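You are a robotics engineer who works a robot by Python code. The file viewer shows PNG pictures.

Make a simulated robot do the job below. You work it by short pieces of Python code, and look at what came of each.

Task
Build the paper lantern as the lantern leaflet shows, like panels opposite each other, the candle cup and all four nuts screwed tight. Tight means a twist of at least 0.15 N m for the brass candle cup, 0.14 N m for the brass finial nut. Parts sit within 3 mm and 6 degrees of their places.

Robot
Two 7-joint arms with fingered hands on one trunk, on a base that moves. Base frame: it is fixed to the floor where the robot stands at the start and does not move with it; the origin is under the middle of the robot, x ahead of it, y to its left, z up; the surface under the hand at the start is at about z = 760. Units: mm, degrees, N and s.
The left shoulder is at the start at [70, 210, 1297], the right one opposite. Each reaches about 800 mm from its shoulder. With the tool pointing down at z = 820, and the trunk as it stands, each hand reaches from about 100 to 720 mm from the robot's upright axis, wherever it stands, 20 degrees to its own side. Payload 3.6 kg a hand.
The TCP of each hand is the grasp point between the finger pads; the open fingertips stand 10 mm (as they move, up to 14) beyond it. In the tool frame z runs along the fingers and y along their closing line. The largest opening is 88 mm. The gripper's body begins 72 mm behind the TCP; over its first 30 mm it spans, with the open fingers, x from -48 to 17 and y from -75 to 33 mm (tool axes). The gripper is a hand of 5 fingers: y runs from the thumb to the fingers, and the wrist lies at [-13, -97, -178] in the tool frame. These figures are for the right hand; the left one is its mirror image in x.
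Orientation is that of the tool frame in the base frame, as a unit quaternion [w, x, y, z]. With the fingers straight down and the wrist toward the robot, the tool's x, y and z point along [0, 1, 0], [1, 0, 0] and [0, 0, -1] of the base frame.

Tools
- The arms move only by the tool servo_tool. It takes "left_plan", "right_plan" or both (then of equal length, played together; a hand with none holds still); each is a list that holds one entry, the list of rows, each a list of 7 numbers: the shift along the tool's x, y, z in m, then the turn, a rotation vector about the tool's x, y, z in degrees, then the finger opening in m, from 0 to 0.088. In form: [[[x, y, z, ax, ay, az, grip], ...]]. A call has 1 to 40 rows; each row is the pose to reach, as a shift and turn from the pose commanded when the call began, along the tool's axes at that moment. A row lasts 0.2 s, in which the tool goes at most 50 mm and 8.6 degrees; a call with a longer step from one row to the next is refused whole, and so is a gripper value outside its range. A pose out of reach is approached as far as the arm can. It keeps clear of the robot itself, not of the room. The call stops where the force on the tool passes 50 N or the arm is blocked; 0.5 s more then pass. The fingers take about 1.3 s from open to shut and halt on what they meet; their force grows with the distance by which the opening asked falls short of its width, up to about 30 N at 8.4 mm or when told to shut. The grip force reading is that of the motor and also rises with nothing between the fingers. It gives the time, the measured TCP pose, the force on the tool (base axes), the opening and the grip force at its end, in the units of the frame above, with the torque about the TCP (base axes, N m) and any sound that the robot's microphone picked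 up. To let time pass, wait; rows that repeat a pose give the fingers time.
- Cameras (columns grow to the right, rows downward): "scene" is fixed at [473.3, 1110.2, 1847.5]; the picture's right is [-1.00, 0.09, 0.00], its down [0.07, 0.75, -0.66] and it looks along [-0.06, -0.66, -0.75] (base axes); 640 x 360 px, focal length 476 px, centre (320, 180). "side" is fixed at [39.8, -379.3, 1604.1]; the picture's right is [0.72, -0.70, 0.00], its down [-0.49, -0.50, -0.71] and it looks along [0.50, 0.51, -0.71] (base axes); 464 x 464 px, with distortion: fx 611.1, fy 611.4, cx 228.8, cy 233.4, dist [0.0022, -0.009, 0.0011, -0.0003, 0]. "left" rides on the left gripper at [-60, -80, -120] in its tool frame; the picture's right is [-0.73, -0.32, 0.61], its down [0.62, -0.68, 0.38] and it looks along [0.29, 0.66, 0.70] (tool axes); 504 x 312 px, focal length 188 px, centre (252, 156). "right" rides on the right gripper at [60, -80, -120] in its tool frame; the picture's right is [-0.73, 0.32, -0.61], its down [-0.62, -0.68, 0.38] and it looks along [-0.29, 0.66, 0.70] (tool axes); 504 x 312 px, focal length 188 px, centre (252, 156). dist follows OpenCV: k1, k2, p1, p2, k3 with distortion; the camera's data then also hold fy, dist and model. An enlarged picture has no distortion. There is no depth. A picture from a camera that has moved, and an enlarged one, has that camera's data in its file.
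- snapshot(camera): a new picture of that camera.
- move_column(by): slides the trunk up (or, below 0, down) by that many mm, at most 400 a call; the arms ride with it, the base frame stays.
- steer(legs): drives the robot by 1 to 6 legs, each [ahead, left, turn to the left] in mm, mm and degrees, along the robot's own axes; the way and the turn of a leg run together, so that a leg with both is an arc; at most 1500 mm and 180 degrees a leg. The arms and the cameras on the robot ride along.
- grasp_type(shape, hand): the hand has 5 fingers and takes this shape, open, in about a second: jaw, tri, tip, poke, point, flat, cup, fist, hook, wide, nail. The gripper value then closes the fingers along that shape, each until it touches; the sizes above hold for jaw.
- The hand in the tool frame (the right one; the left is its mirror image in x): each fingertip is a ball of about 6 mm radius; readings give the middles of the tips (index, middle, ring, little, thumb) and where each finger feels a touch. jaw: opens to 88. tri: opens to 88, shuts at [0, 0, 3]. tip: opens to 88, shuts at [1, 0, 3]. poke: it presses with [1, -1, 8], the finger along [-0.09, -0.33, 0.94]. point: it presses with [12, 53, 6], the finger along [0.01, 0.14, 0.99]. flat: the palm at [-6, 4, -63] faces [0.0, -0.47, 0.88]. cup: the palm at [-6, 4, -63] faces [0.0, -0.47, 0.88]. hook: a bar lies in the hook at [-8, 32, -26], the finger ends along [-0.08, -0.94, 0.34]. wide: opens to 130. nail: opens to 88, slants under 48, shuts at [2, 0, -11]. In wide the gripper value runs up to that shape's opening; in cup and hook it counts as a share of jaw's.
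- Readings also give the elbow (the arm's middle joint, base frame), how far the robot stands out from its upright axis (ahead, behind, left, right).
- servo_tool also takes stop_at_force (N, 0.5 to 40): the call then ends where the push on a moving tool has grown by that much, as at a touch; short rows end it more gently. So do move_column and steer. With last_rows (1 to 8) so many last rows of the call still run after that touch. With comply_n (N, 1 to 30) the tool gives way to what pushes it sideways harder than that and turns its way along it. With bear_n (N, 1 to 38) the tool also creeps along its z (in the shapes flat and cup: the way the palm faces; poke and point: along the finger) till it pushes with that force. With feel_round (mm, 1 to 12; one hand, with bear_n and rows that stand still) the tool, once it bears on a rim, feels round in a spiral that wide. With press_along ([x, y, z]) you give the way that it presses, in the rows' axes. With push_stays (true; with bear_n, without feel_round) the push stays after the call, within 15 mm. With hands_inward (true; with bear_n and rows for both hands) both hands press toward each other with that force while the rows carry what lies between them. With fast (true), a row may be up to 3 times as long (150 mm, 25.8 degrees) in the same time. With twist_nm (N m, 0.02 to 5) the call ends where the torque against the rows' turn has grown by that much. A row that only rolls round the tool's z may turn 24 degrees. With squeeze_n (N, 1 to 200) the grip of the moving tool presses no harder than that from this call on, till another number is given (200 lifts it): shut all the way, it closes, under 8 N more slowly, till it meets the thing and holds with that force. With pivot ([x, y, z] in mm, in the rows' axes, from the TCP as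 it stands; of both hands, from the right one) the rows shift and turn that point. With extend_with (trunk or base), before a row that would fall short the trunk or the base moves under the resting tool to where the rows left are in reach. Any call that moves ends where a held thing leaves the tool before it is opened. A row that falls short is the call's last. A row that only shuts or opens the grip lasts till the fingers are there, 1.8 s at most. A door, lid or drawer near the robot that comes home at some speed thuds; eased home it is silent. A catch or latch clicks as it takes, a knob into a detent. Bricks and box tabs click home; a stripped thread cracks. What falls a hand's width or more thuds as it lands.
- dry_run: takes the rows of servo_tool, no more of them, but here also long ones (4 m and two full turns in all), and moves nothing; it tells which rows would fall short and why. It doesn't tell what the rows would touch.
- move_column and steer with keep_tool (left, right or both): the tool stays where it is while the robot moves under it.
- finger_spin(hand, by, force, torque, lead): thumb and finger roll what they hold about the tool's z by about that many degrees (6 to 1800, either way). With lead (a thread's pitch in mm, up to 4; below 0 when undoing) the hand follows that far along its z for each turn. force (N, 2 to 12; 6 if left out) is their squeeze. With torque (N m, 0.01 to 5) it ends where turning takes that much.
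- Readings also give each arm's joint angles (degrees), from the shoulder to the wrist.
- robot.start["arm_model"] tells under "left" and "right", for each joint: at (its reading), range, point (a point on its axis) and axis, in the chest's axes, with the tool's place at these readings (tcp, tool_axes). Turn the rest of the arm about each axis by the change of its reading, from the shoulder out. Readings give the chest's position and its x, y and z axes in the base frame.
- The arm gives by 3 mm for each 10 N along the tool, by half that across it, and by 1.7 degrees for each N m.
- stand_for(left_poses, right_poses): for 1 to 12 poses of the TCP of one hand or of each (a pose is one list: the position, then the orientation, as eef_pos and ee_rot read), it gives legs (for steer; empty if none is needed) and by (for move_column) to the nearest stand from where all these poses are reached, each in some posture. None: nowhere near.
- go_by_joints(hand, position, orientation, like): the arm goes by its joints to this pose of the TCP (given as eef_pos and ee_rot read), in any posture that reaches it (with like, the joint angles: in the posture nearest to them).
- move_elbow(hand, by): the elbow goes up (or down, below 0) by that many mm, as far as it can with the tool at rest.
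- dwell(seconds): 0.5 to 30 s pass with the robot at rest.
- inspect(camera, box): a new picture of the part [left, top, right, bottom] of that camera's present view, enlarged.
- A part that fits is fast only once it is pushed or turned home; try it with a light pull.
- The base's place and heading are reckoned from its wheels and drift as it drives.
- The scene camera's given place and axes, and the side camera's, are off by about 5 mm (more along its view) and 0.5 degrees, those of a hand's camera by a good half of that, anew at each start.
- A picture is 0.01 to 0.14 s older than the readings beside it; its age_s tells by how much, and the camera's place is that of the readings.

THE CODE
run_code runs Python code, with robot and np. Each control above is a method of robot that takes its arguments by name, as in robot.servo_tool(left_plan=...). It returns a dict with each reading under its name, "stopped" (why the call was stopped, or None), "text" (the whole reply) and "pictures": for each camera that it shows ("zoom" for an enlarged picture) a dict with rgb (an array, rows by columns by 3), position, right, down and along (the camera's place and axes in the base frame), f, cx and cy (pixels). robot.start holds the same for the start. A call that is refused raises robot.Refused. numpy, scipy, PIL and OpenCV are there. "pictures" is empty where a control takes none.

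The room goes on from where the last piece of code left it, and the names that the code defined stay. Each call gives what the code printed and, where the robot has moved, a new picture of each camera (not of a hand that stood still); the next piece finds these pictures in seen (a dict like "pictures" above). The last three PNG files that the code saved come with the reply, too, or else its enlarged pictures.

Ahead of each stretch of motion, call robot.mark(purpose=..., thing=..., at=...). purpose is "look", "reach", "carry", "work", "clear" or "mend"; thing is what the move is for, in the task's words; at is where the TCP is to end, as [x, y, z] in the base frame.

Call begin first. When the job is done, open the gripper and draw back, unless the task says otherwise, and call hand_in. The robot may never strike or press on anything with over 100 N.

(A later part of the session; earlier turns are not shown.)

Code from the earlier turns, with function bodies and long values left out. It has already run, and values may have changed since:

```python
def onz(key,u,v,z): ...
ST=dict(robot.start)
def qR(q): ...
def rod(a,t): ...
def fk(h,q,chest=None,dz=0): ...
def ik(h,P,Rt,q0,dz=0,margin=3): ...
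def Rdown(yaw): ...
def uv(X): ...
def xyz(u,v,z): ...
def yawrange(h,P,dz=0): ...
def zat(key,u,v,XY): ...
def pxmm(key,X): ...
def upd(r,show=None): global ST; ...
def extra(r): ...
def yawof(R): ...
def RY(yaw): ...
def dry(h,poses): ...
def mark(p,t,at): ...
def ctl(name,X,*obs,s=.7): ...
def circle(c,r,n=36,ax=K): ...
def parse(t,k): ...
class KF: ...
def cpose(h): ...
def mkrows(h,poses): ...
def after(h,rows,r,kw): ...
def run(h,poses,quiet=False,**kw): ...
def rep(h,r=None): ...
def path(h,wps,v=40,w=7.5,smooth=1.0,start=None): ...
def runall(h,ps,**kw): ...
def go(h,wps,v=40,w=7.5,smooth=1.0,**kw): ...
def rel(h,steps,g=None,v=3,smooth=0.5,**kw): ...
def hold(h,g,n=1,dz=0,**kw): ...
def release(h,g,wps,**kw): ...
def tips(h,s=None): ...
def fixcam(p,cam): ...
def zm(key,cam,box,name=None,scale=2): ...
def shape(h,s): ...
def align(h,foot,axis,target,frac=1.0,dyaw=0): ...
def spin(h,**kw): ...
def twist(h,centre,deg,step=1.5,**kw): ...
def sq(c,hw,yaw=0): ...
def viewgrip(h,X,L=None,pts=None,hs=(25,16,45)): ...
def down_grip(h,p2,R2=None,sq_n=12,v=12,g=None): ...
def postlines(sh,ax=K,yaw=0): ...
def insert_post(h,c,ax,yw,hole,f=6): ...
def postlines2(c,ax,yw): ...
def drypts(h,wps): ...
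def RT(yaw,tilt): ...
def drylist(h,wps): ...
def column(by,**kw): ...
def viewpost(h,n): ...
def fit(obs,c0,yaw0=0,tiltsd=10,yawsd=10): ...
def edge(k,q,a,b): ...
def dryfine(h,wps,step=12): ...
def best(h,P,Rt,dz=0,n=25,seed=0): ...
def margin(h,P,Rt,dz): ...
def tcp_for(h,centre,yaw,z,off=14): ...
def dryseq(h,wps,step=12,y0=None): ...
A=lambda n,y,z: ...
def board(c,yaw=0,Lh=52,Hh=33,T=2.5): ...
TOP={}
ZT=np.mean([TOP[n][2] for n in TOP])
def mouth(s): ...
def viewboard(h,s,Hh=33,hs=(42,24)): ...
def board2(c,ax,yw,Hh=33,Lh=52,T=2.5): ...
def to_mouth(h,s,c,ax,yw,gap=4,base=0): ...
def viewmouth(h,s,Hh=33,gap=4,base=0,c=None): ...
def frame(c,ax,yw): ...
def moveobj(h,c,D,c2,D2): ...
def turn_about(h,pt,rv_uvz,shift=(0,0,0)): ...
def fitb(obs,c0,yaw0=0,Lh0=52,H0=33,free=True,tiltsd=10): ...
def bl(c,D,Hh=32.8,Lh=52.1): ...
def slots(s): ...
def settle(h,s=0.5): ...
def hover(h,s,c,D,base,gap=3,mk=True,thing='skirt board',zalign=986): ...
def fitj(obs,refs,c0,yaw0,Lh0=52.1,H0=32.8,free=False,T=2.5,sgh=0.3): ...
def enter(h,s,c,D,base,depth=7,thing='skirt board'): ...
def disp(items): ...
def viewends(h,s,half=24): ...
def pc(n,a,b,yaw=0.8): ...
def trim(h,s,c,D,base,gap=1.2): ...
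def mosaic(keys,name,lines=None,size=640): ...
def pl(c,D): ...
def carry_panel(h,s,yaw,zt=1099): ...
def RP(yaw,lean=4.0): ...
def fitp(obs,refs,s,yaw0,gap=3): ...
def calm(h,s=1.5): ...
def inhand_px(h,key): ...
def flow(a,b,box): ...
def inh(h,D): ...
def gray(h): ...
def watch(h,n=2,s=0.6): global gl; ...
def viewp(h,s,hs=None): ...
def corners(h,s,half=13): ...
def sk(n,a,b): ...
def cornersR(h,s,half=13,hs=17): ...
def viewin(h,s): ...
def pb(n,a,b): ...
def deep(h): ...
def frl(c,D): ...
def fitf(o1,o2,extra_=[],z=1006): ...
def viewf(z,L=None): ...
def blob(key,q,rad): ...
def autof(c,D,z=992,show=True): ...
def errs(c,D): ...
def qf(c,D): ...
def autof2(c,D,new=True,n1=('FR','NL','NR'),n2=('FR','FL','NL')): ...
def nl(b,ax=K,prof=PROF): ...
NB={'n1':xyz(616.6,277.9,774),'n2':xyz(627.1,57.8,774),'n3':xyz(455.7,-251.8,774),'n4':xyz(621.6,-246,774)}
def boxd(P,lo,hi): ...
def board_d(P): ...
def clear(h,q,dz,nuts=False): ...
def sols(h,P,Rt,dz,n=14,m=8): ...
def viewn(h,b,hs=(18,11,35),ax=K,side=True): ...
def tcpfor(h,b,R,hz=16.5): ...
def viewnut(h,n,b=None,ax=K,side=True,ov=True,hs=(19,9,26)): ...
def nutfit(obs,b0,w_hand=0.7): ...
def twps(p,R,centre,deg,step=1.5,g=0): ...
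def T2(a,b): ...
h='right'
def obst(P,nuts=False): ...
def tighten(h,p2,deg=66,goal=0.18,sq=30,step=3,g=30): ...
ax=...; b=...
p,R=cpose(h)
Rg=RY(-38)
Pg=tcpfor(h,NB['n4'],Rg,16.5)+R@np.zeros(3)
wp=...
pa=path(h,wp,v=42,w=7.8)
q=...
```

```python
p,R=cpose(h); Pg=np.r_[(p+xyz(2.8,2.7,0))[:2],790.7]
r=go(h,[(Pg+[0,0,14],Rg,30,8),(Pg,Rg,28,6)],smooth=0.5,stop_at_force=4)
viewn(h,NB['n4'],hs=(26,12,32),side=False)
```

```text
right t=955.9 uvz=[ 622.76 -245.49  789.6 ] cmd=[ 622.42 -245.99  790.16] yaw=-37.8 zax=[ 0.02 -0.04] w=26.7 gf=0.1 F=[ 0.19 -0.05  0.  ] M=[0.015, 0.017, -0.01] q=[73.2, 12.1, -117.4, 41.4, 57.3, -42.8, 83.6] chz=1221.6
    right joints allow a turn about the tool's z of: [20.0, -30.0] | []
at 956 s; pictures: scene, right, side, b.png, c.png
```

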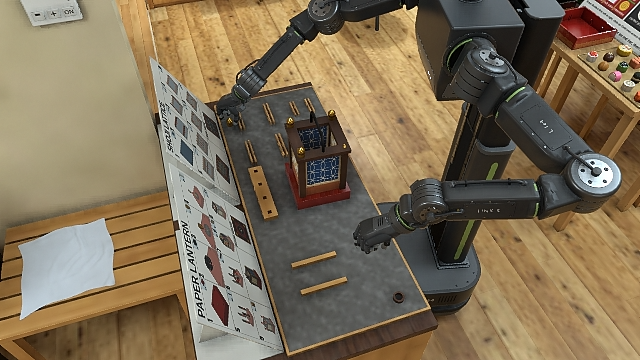

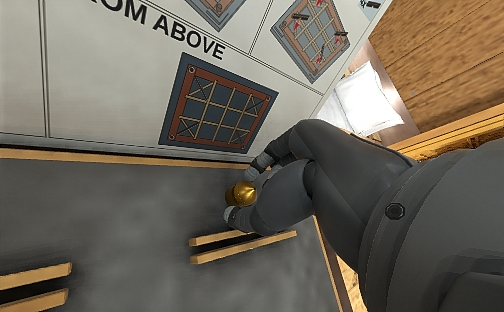

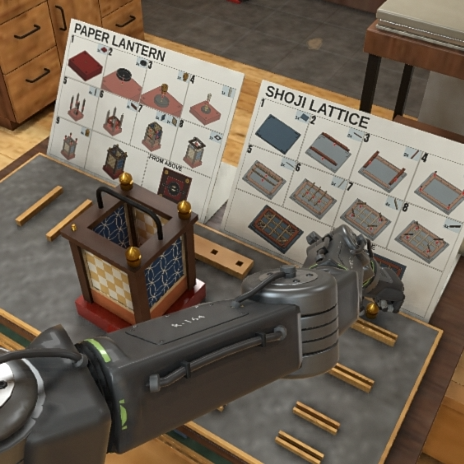

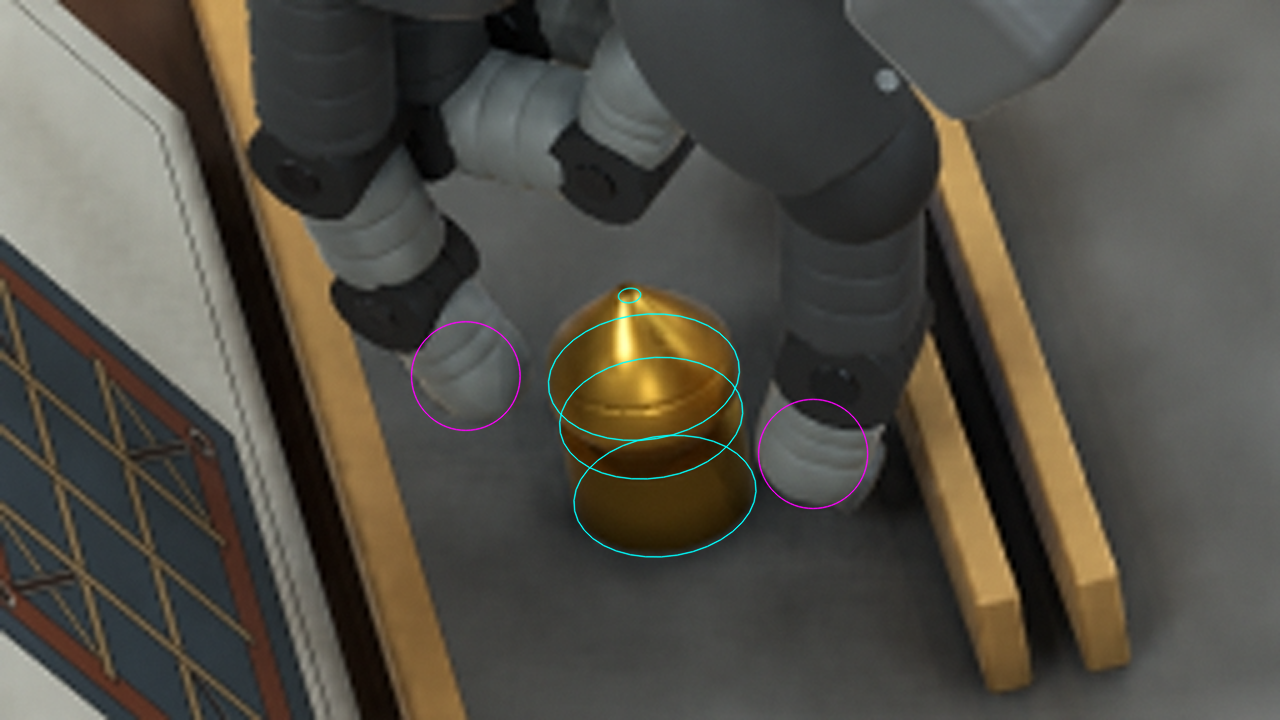

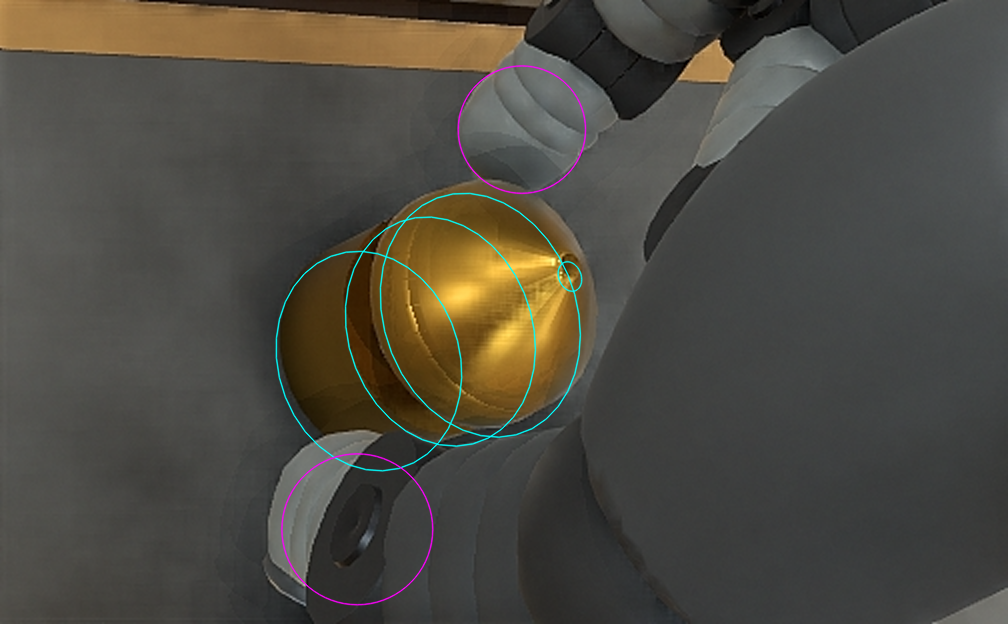

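```python
p,R=cpose(h)
r=run(h,[(p,R,0),(p,R,0)],squeeze_n=6); print(ST[h+'_fingertips'])
viewn(h,NB['n4'],hs=(26,12,32),side=False)
INH=np.array([0.2,-1.2,16.3]); n='NL'
Rt=RY(110); Ph=TOP[n]+[0,0,5]-Rt@INH+xyz(0,-1.5,0)
p,R=cpose(h)
wp=[(p+[0,0,40],R,0,18),(xyz(540,-200,930),RY(0),0),(xyz(410,-70,1042),RY(60),0),(xyz(376,70,1046),RY(100),0),(Ph+xyz(0,-14,22),Rt,0,25),(Ph+[0,0,8],Rt,0,12),(Ph,Rt,0,6)]
pa=path(h,wp,v=40,w=7.5)
q=ST[h+'_joint angles']
for P_,R_,g in pa[::2]+[pa[-1]]:
    q,e=ik(h,P_,R_,q); print(uv(P_).round(),round(yawof(R_)),round(e,4),clear(h,q,0,True)[0],obst(P_-[0,0,16],True).round())
r=dry(h,pa)
```

```text
right t=957.5 uvz=[ 622.71 -245.69  789.4 ] cmd=[ 622.52 -245.89  789.9 ] yaw=-37.7 zax=[ 0.03 -0.06] w=15.1 gf=5.9 F=[ 0.46  0.2  -0.2 ] M=[0.005, 0.019, 0.02] q=[73.2, 12.0, -117.4, 41.4, 57.2, -42.8, 83.7] chz=1221.6
    right joints allow a turn about the tool's z of: [20.0, -30.0] | ['right_touch: [[0.6, 10.0, 2.4], -, -, -, [-0.8, -10.6, -0.5]]']
[[0.9, 13.2, 3.4], [-6.8, -3.1, -47.5], [-21.1, -6.0, -51.4], [-29.9, -7.0, -56.8], [0.1, -13.7, 1.6]]
[ 623. -246.  795.] -38 0.0001 {'upper': (240, 445), 'fore': (171, 160), 'wrist': (176, 80), 'cam': (168, 106), 'little': (310, 75), 'index': (308, 25)} [292.]
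[ 620. -244.  825.] -37 0.0004 {'upper': (271, 460), 'fore': (171, 179), 'wrist': (176, 98), 'cam': (166, 126), 'little': (308, 92), 'index': (305, 42)} [290.]
[ 595. -230.  864.] -25 0.0 {'upper': (321, 495), 'fore': (177, 227), 'wrist': (182, 140), 'cam': (145, 183), 'little': (291, 126), 'index': (276, 82)} [268.]
[ 562. -212.  903.] -10 0.0 {'upper': (354, 534), 'fore': (193, 278), 'wrist': (195, 187), 'cam': (138, 248), 'little': (268, 165), 'index': (239, 129)} [242.]
[ 530. -190.  938.] 4 0.0 {'upper': (370, 568), 'fore': (209, 322), 'wrist': (186, 230), 'cam': (144, 308), 'little': (238, 202), 'index': (198, 176)} [214.]
[ 498. -158.  966.] 19 0.0008 {'upper': (376, 593), 'fore': (216, 357), 'wrist': (168, 268), 'cam': (147, 359), 'little': (200, 236), 'index': (152, 221)} [181.]
[ 466. -126.  993.] 34 0.0008 {'upper': (379, 613), 'fore': (222, 386), 'wrist': (154, 304), 'cam': (157, 405), 'little': (166, 272), 'index': (114, 267)} [149.]
[ 434.  -94. 1021.] 49 0.0008 {'upper': (380, 627), 'fore': (229, 411), 'wrist': (145, 338), 'cam': (172, 444), 'little': (140, 309), 'index': (89, 315)} [117.]
[ 408.  -57. 1041.] 63 0.0005 {'upper': (379, 621), 'fore': (226, 425), 'wrist': (132, 364), 'cam': (181, 470), 'little': (115, 340), 'index': (71, 355)} [83.]
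[ 395.   -6. 1044.] 78 0.0004 {'upper': (373, 588), 'fore': (200, 417), 'wrist': (103, 370), 'cam': (167, 471), 'little': (81, 353), 'index': (57, 376)} [38.]
[ 382.   45. 1045.] 93 0.0004 {'upper': (357, 552), 'fore': (173, 407), 'wrist': (86, 375), 'cam': (152, 466), 'little': (75, 367), 'index': (65, 396)} [26.]
[ 376.   95. 1038.] 103 0.0002 {'upper': (329, 521), 'fore': (149, 393), 'wrist': (77, 372), 'cam': (134, 453), 'little': (70, 372), 'index': (58, 403)} [19.]
[ 377.  137. 1023.] 109 0.0001 {'upper': (297, 497), 'fore': (131, 378), 'wrist': (62, 362), 'cam': (116, 437), 'little': (56, 366), 'index': (43, 397)} [4.]
[ 377.  153. 1008.] 110 0.0 {'upper': (280, 487), 'fore': (115, 369), 'wrist': (47, 354), 'cam': (101, 428), 'little': (47, 359), 'index': (30, 390)} [0.]
[ 377.  154. 1002.] 110 0.0002 {'upper': (277, 485), 'fore': (109, 366), 'wrist': (42, 351), 'cam': (95, 425), 'little': (42, 356), 'index': (25, 387)} [0.]
[ 377.  154. 1002.] 110 0.0002 {'upper': (277, 485), 'fore': (109, 366), 'wrist': (42, 351), 'cam': (95, 425), 'little': (42, 356), 'index': (25, 387)} [0.]
dry 29 : every row is in reach | right fingertips at the last pose, as now bent (base frame): [[321.0, 251.0, 1000.0], [337.0, 242.0, 1050.0], [350.0, 248.0, 1055.0], [358.0, 252.0, 1060.0], [337.0, 229.0, 1001.0]]
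at 958 s; pictures: scene, right, side, b.png, c.png
```

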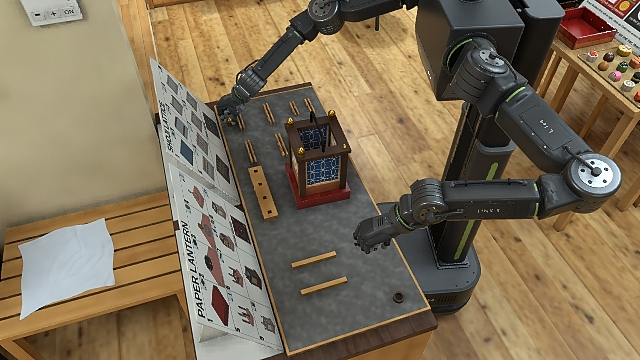

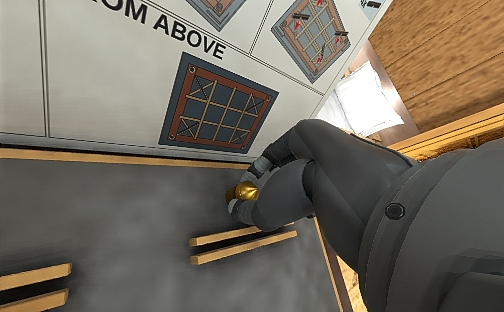

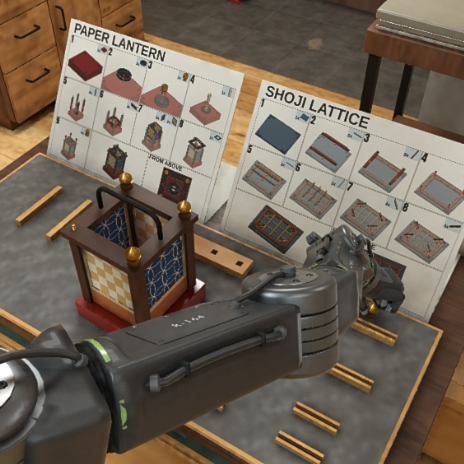

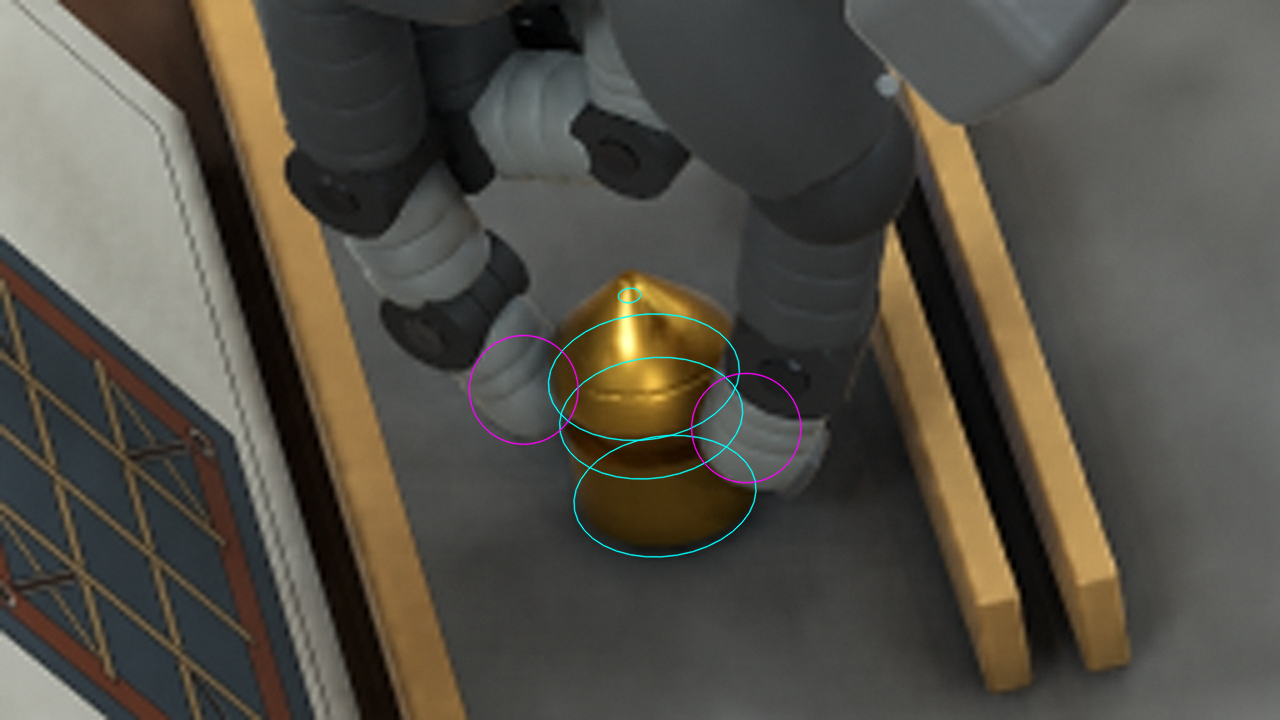

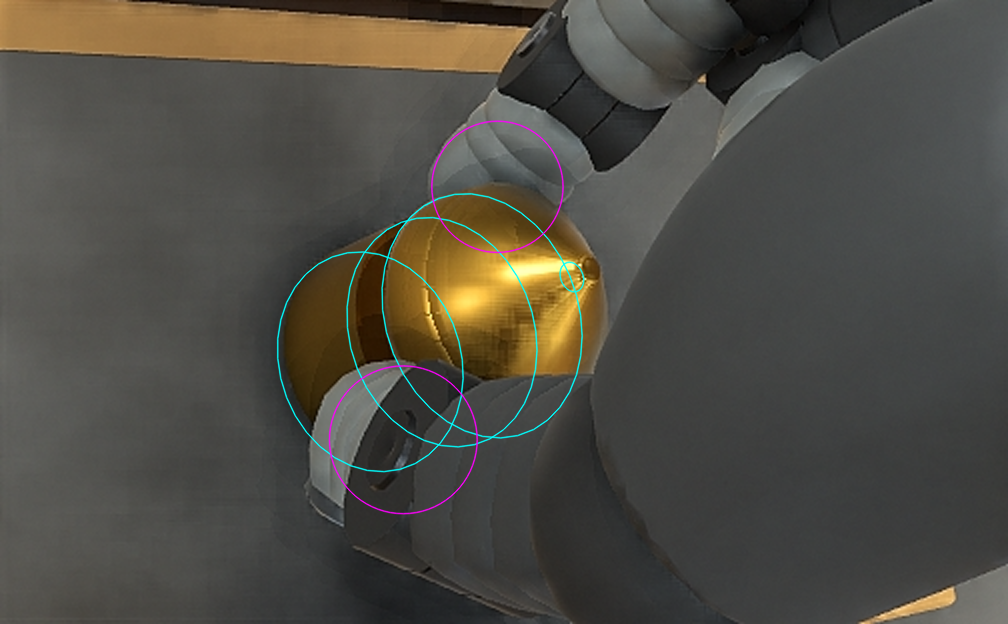

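```python
mark('carry','brass finial nut',Ph-[0,0,10])
runall(h,pa)
INH=np.array([0.2,-0.8,15.3]); p,R=cpose(h); b=p+R@INH
viewnut(h,n,b)
```

```text
right t=963.8 uvz=[ 376.75  156.17 1002.4 ] cmd=[ 376.95  155.38 1002.33] yaw=110.0 zax=[-0.16  0.11] w=12.9 gf=6.1 F=[ 0.05 -0.63 -0.2 ] M=[0.032, 0.003, -0.04] q=[93.4, 4.9, -101.0, 94.4, 119.5, -50.4, -47.0] chz=1223.4
    right joints allow a turn about the tool's z of: [30.0, -60.0] | ['right_touch: [[0.9, 9.9, 3.2], -, -, -, [-0.3, -10.0, 1.3]]']
at 964 s; pictures: scene, right, side, a.png, b.png, c.png
```

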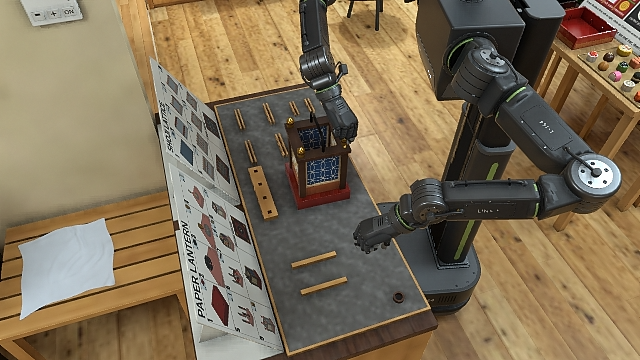

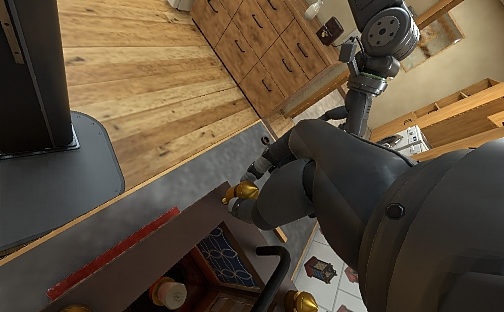

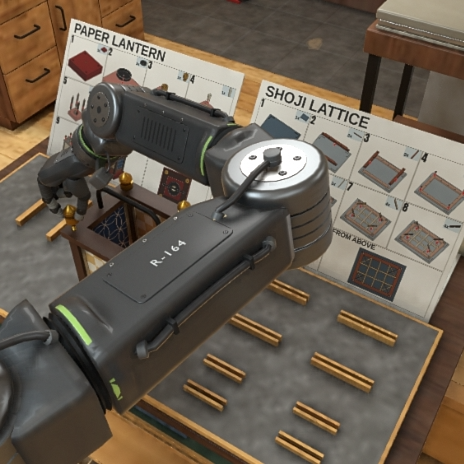

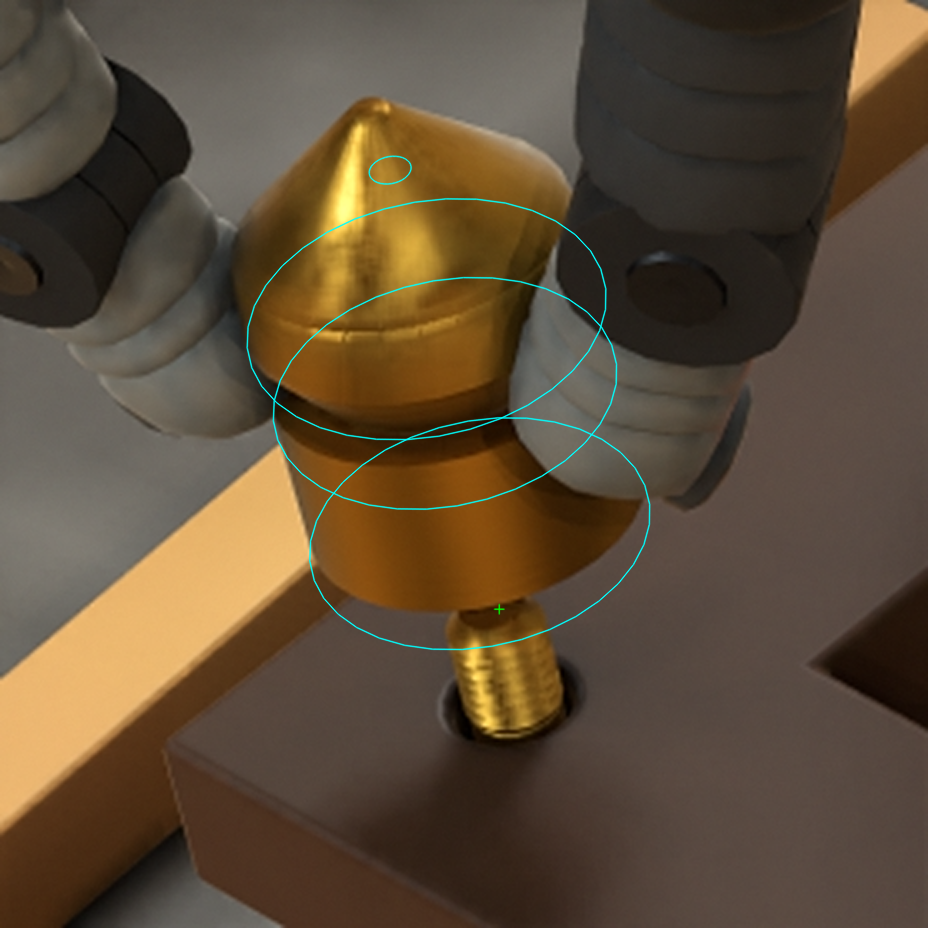

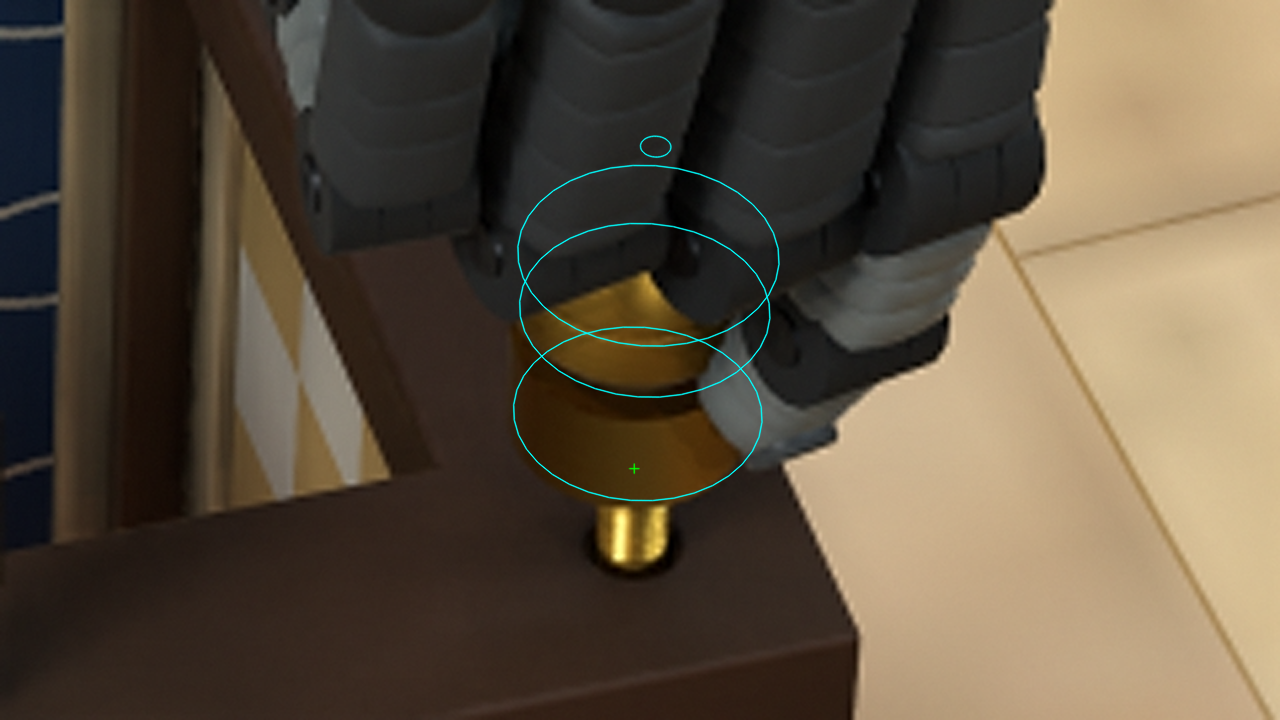

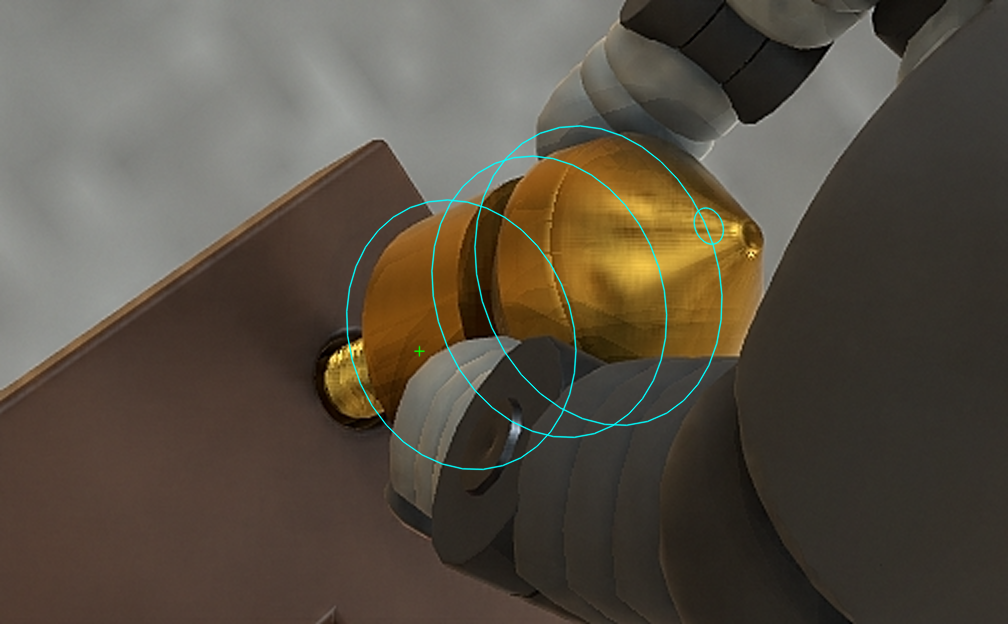

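```python
b1,ax=nutfit([('f1',(373,107),'tip'),('f1',(430,611),'rim'),('f1',(335,582),'rim'),('f1',(600,553),'rim'),('f1',(292,490),'side'),('f1',(400,466),'top'),
 ('f2',(635,507),'rim'),('f2',(550,482),'rim'),('f2',(725,480),'rim'),('f2',(509,400),'side'),('f3',(751,236),'tip'),('f3',(363,318),'rim')],b,w_hand=1.5)
print(uv(TOP[n]), uv(TOP[n]-b1)); print(uv(onz('f1',495,613,981)))
```

```text
nut [377.84 155.61 988.14] lean [2.56 3.89] sd [0.14 0.23 0.13 0.64 0.87] res [0.6 0.  0.1 0.1 0.1 0.6 0.  0.  0.1 0.  1.2 1. ]
[376.94 154.52 980.75] [-0.89 -1.09 -7.39]
[376.39 154.3  981.  ]
at 964 s; pictures: none, as the robot has not moved
```

```python
TOP[n]=xyz(376.7,154.4,ZT)
p,R=cpose(h); d=TOP[n]-b1; g0=-d[2]; d[2]=0; p0=p.copy()
r=go(h,[(p+d-[0,0,g0-2],None,0,2),(p+d-[0,0,g0+6.5],None,0,1.2)],smooth=0.4,stop_at_force=2.5)
p,R=cpose(h); b=b1+(p-p0); print(uv(b))
viewnut(h,n,b)
```

```text
(pose differs from commanded) [ 1.09 -1.13  4.84] [0.21 0.2  0.07]
right t=965.9 uvz=[376.9  153.04 996.3 ] cmd=[376.89 153.05 996.24] yaw=110.1 zax=[-0.32  0.28] w=13.0 gf=6.2 F=[-0.46 -1.02 -0.3 ] M=[-0.015, 0.024, -0.03] q=[92.6, 5.2, -101.3, 94.6, 118.7, -50.0, -47.1] chz=1223.4
    right joints allow a turn about the tool's z of: [30.0, -60.0] | stopped in row 8 (right hand): the force on the tool changed by as much as was asked; the commanded pose now lies on the row's line, as far along as the tool got | ['right_touch: [[-0.5, 10.2, 3.1], -, -, -, [-0.4, -8.5, 1.5]]']
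[377.78 153.28 982.06]
at 966 s; pictures: scene, right, side, a.png, b.png, c.png
```

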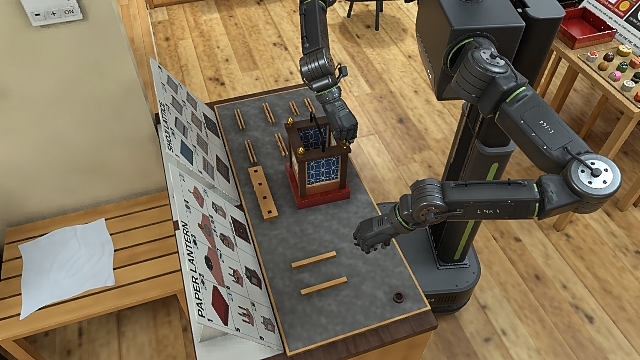

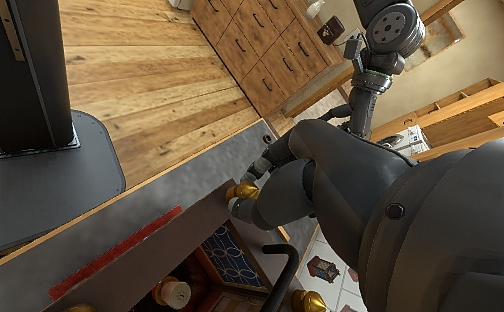

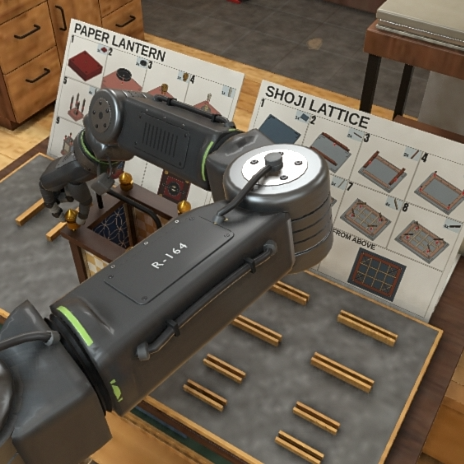

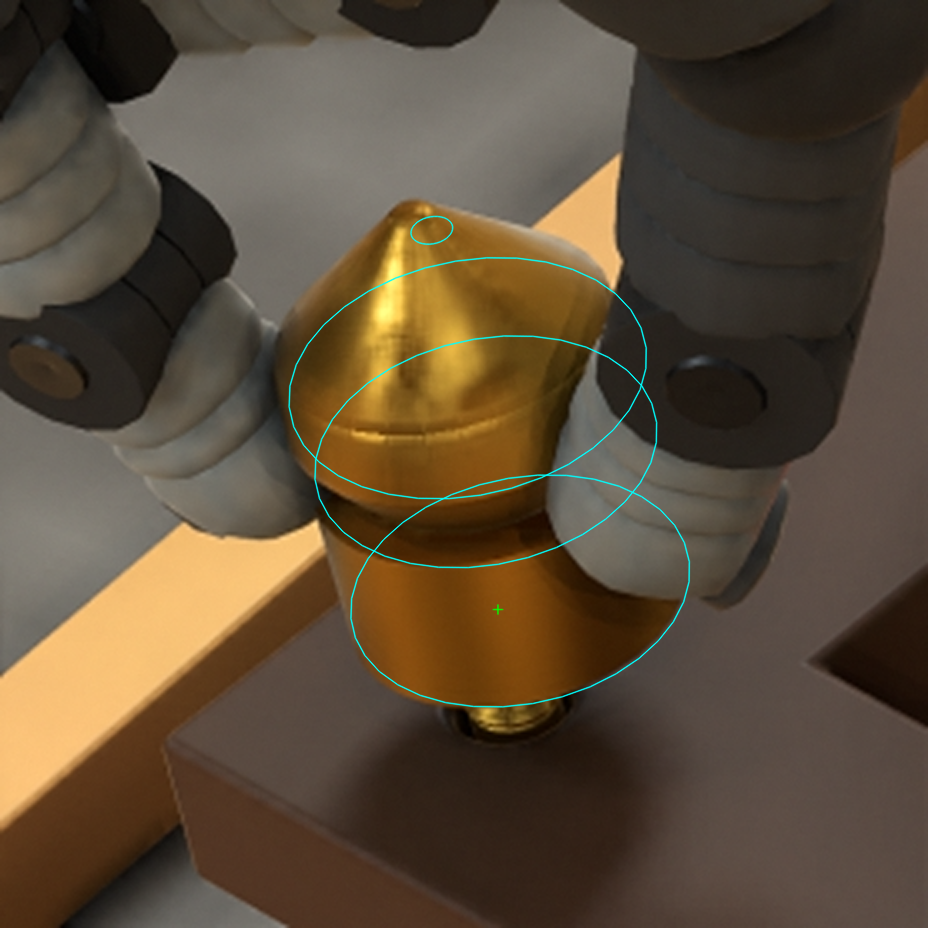

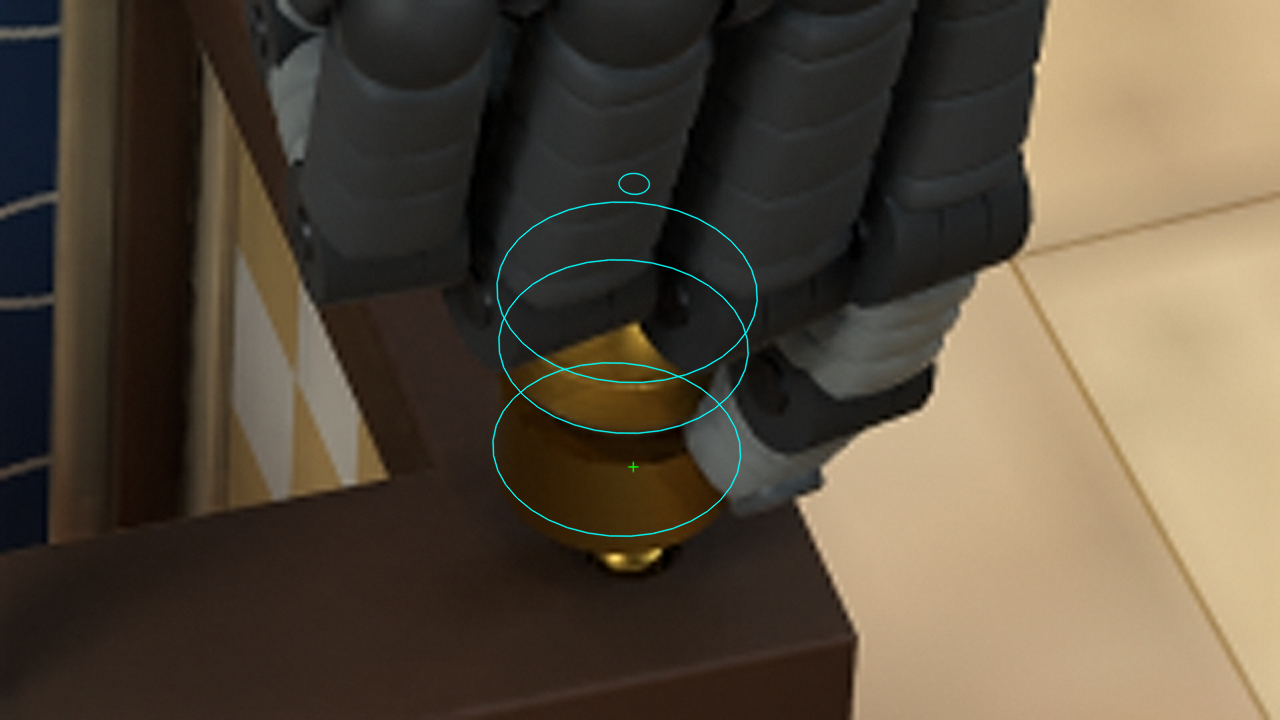

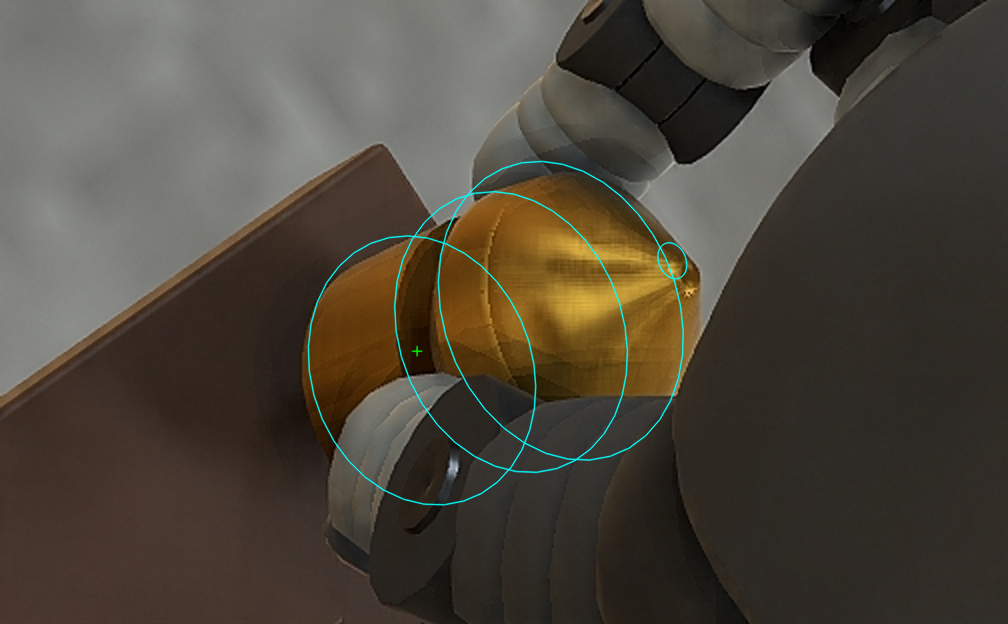

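```python
b1,ax=nutfit([('f1',(414,209),'tip'),('f1',(480,707),'rim'),('f1',(378,678),'rim'),('f1',(640,652),'rim'),('f1',(335,585),'side'),('f1',(445,567),'top'),
 ('f2',(625,551),'rim'),('f2',(540,526),'rim'),('f2',(705,527),'rim'),('f2',(499,440),'side'),('f3',(688,276),'tip'),('f3',(302,362),'rim')],b,w_hand=1.5)
print(uv(TOP[n]), uv(TOP[n]-b1))
```

```text
nut [377.51 153.57 981.26] lean [2.09 3.82] sd [0.14 0.23 0.13 0.64 0.87] res [0.7 0.1 0.1 0.  0.1 0.7 0.  0.  0.  0.1 1.5 0.6]
[376.7  154.4  980.75] [-0.81  0.83 -0.51]
at 966 s; pictures: none, as the robot has not moved
```

```python
p,R=cpose(h); d=xyz(-0.9,0.75,0); p0=p.copy()
r=run(h,[(p+d*0.7+[0,0,0.4],R,0),(p+d+[0,0,0.2],R,0)]+[(p+d-[0,0,z],R,0) for z in np.arange(0.6,7.3,1.1)],stop_at_force=3)
p,R=cpose(h); b=b1+(p-p0); print(uv(b))
viewnut(h,n,b)
```

```text
(pose differs from commanded) [-1.08  1.58  3.26] [ 0.04  0.04 -0.13]
right t=968.3 uvz=[374.91 155.39 992.3 ] cmd=[374.92 155.36 992.25] yaw=110.0 zax=[-0.35  0.32] w=12.9 gf=6.1 F=[-0.82 -1.24  0.7 ] M=[0.068, 0.024, 0.01] q=[91.9, 5.0, -101.5, 94.5, 118.1, -49.7, -47.0] chz=1223.4
    right joints allow a turn about the tool's z of: [30.0, -60.0] | stopped in row 9 (right hand): the force on the tool changed by as much as was asked; the commanded pose now lies on the row's line, as far along as the tool got | ['right_touch: [[-0.7, 10.2, 3.8], -, -, -, [0.7, -9.7, 1.2]]']
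[375.54 155.88 977.26]
at 968 s; pictures: scene, right, side, a.png, b.png, c.png
```

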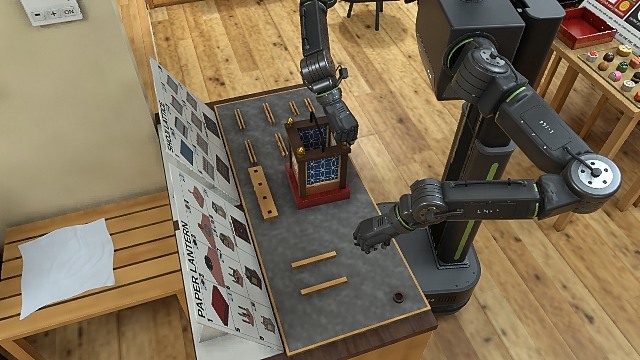

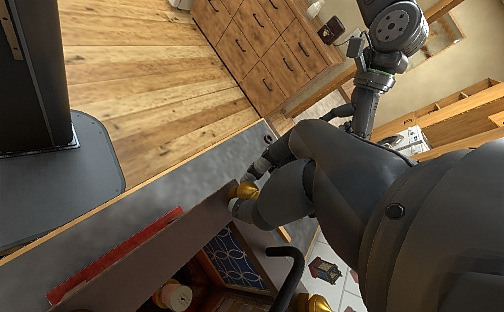

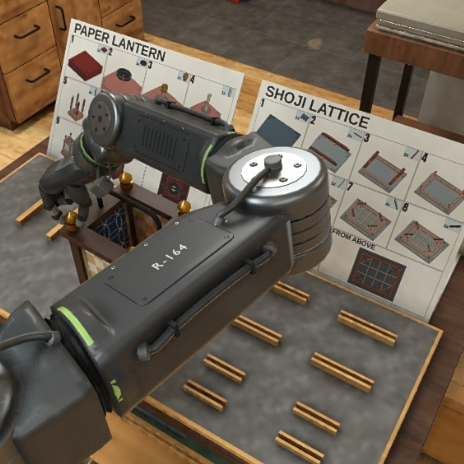

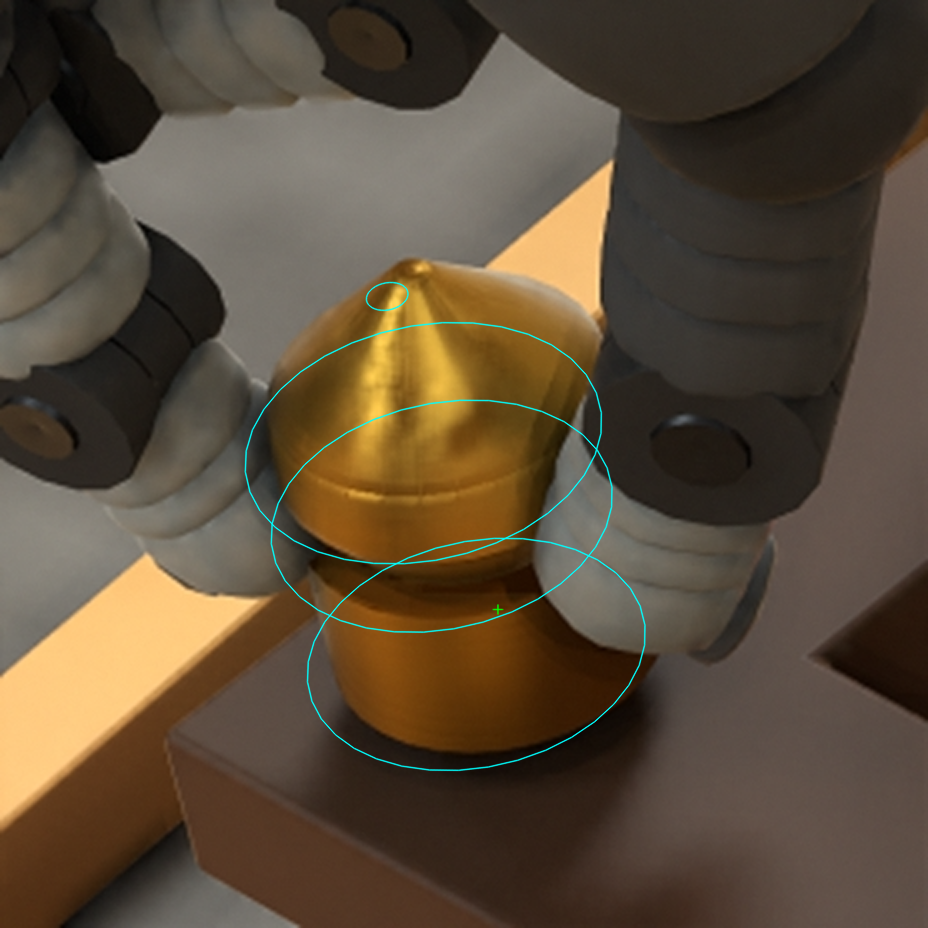

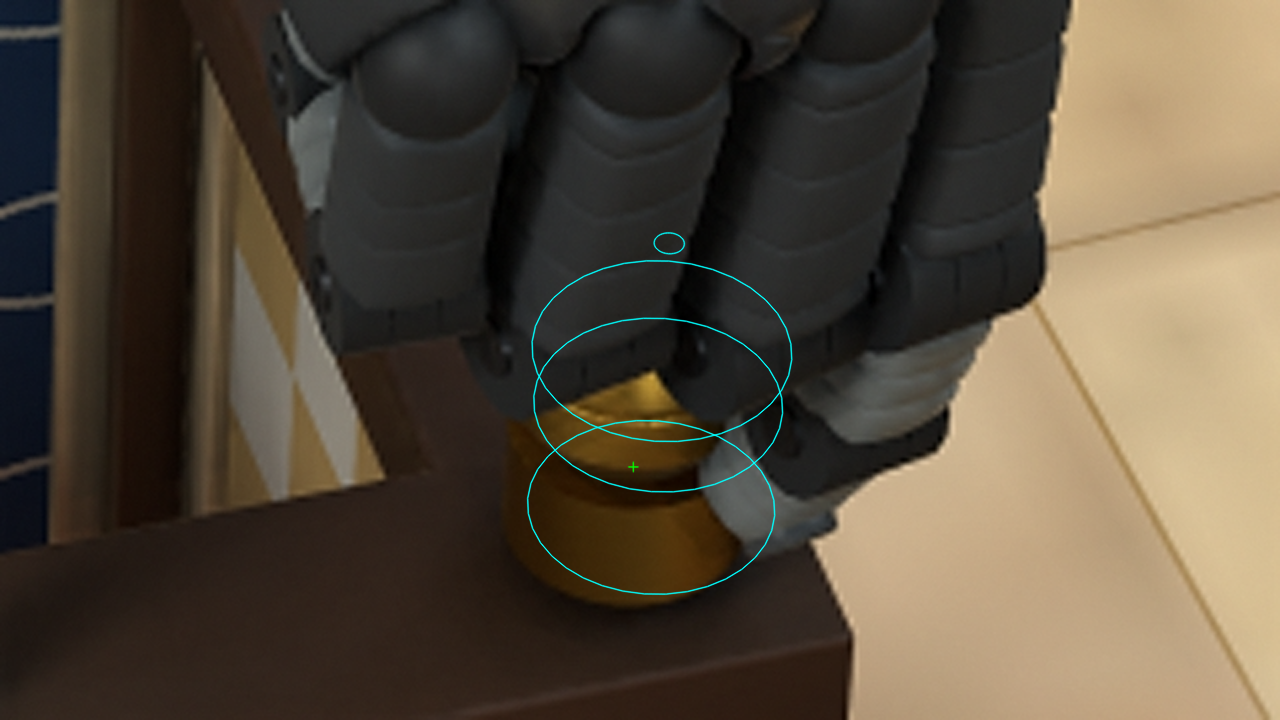

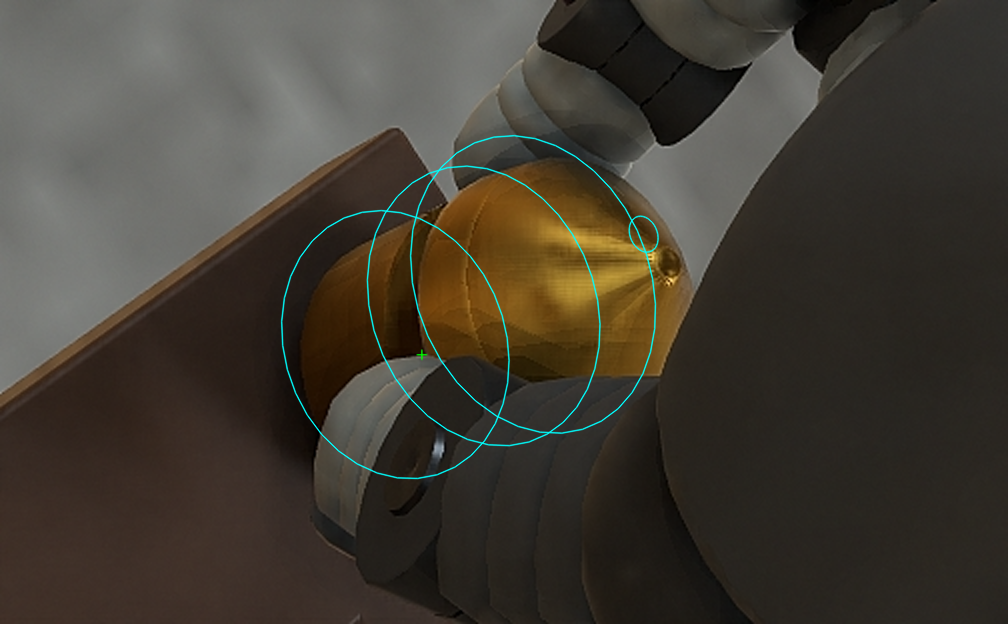

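```python
b2,ax=nutfit([('f1',(412,268),'tip'),('f1',(470,752),'rim'),('f1',(372,724),'rim'),('f1',(625,700),'rim'),('f1',(324,630),'side'),('f1',(440,621),'top'),
 ('f2',(630,606),'rim'),('f2',(545,580),'rim'),('f2',(705,583),'rim'),('f2',(505,500),'side'),('f3',(667,263),'tip'),('f3',(301,352),'rim')],b,w_hand=1.5)
print(uv(TOP[n]), uv(TOP[n]-b2))
```

```text
nut [377.6  155.74 976.73] lean [0.66 0.95] sd [0.14 0.22 0.13 0.61 0.81] res [0.6 0.1 0.1 0.1 0.  0.7 0.2 0.  0.2 0.1 0.3 0.3]
[376.7  154.4  980.75] [-0.9  -1.34  4.02]
at 968 s; pictures: none, as the robot has not moved
```

```python
mark('work','brass finial nut',cpose(h)[0]-[0,0,4])
r=spin(h,by=900,force=6,lead=1.0); print(r['stopped'],r['text'][-60:])
viewnut(h,n,b2-[0,0,3.1])
```

```text
right t=1014.0 uvz=[374.62 155.05 989.7 ] cmd=[374.63 155.06 989.83] yaw=109.9 zax=[-0.22 -0.22] w=19.7 gf=0.1 F=[ 0.32 -0.39 -0.2 ] M=[0.002, 0.01, 0.02] q=[91.9, 4.6, -101.8, 94.3, 117.7, -49.7, -46.8] chz=1223.4
    fingers rolled: 906.0 | strokes: 23 | []
None 8], [0.0017, 0.0018, 1.0]]
fingers rolled: 906.0
strokes: 23
at 1014 s; pictures: scene, right, side, a.png, b.png, c.png
```

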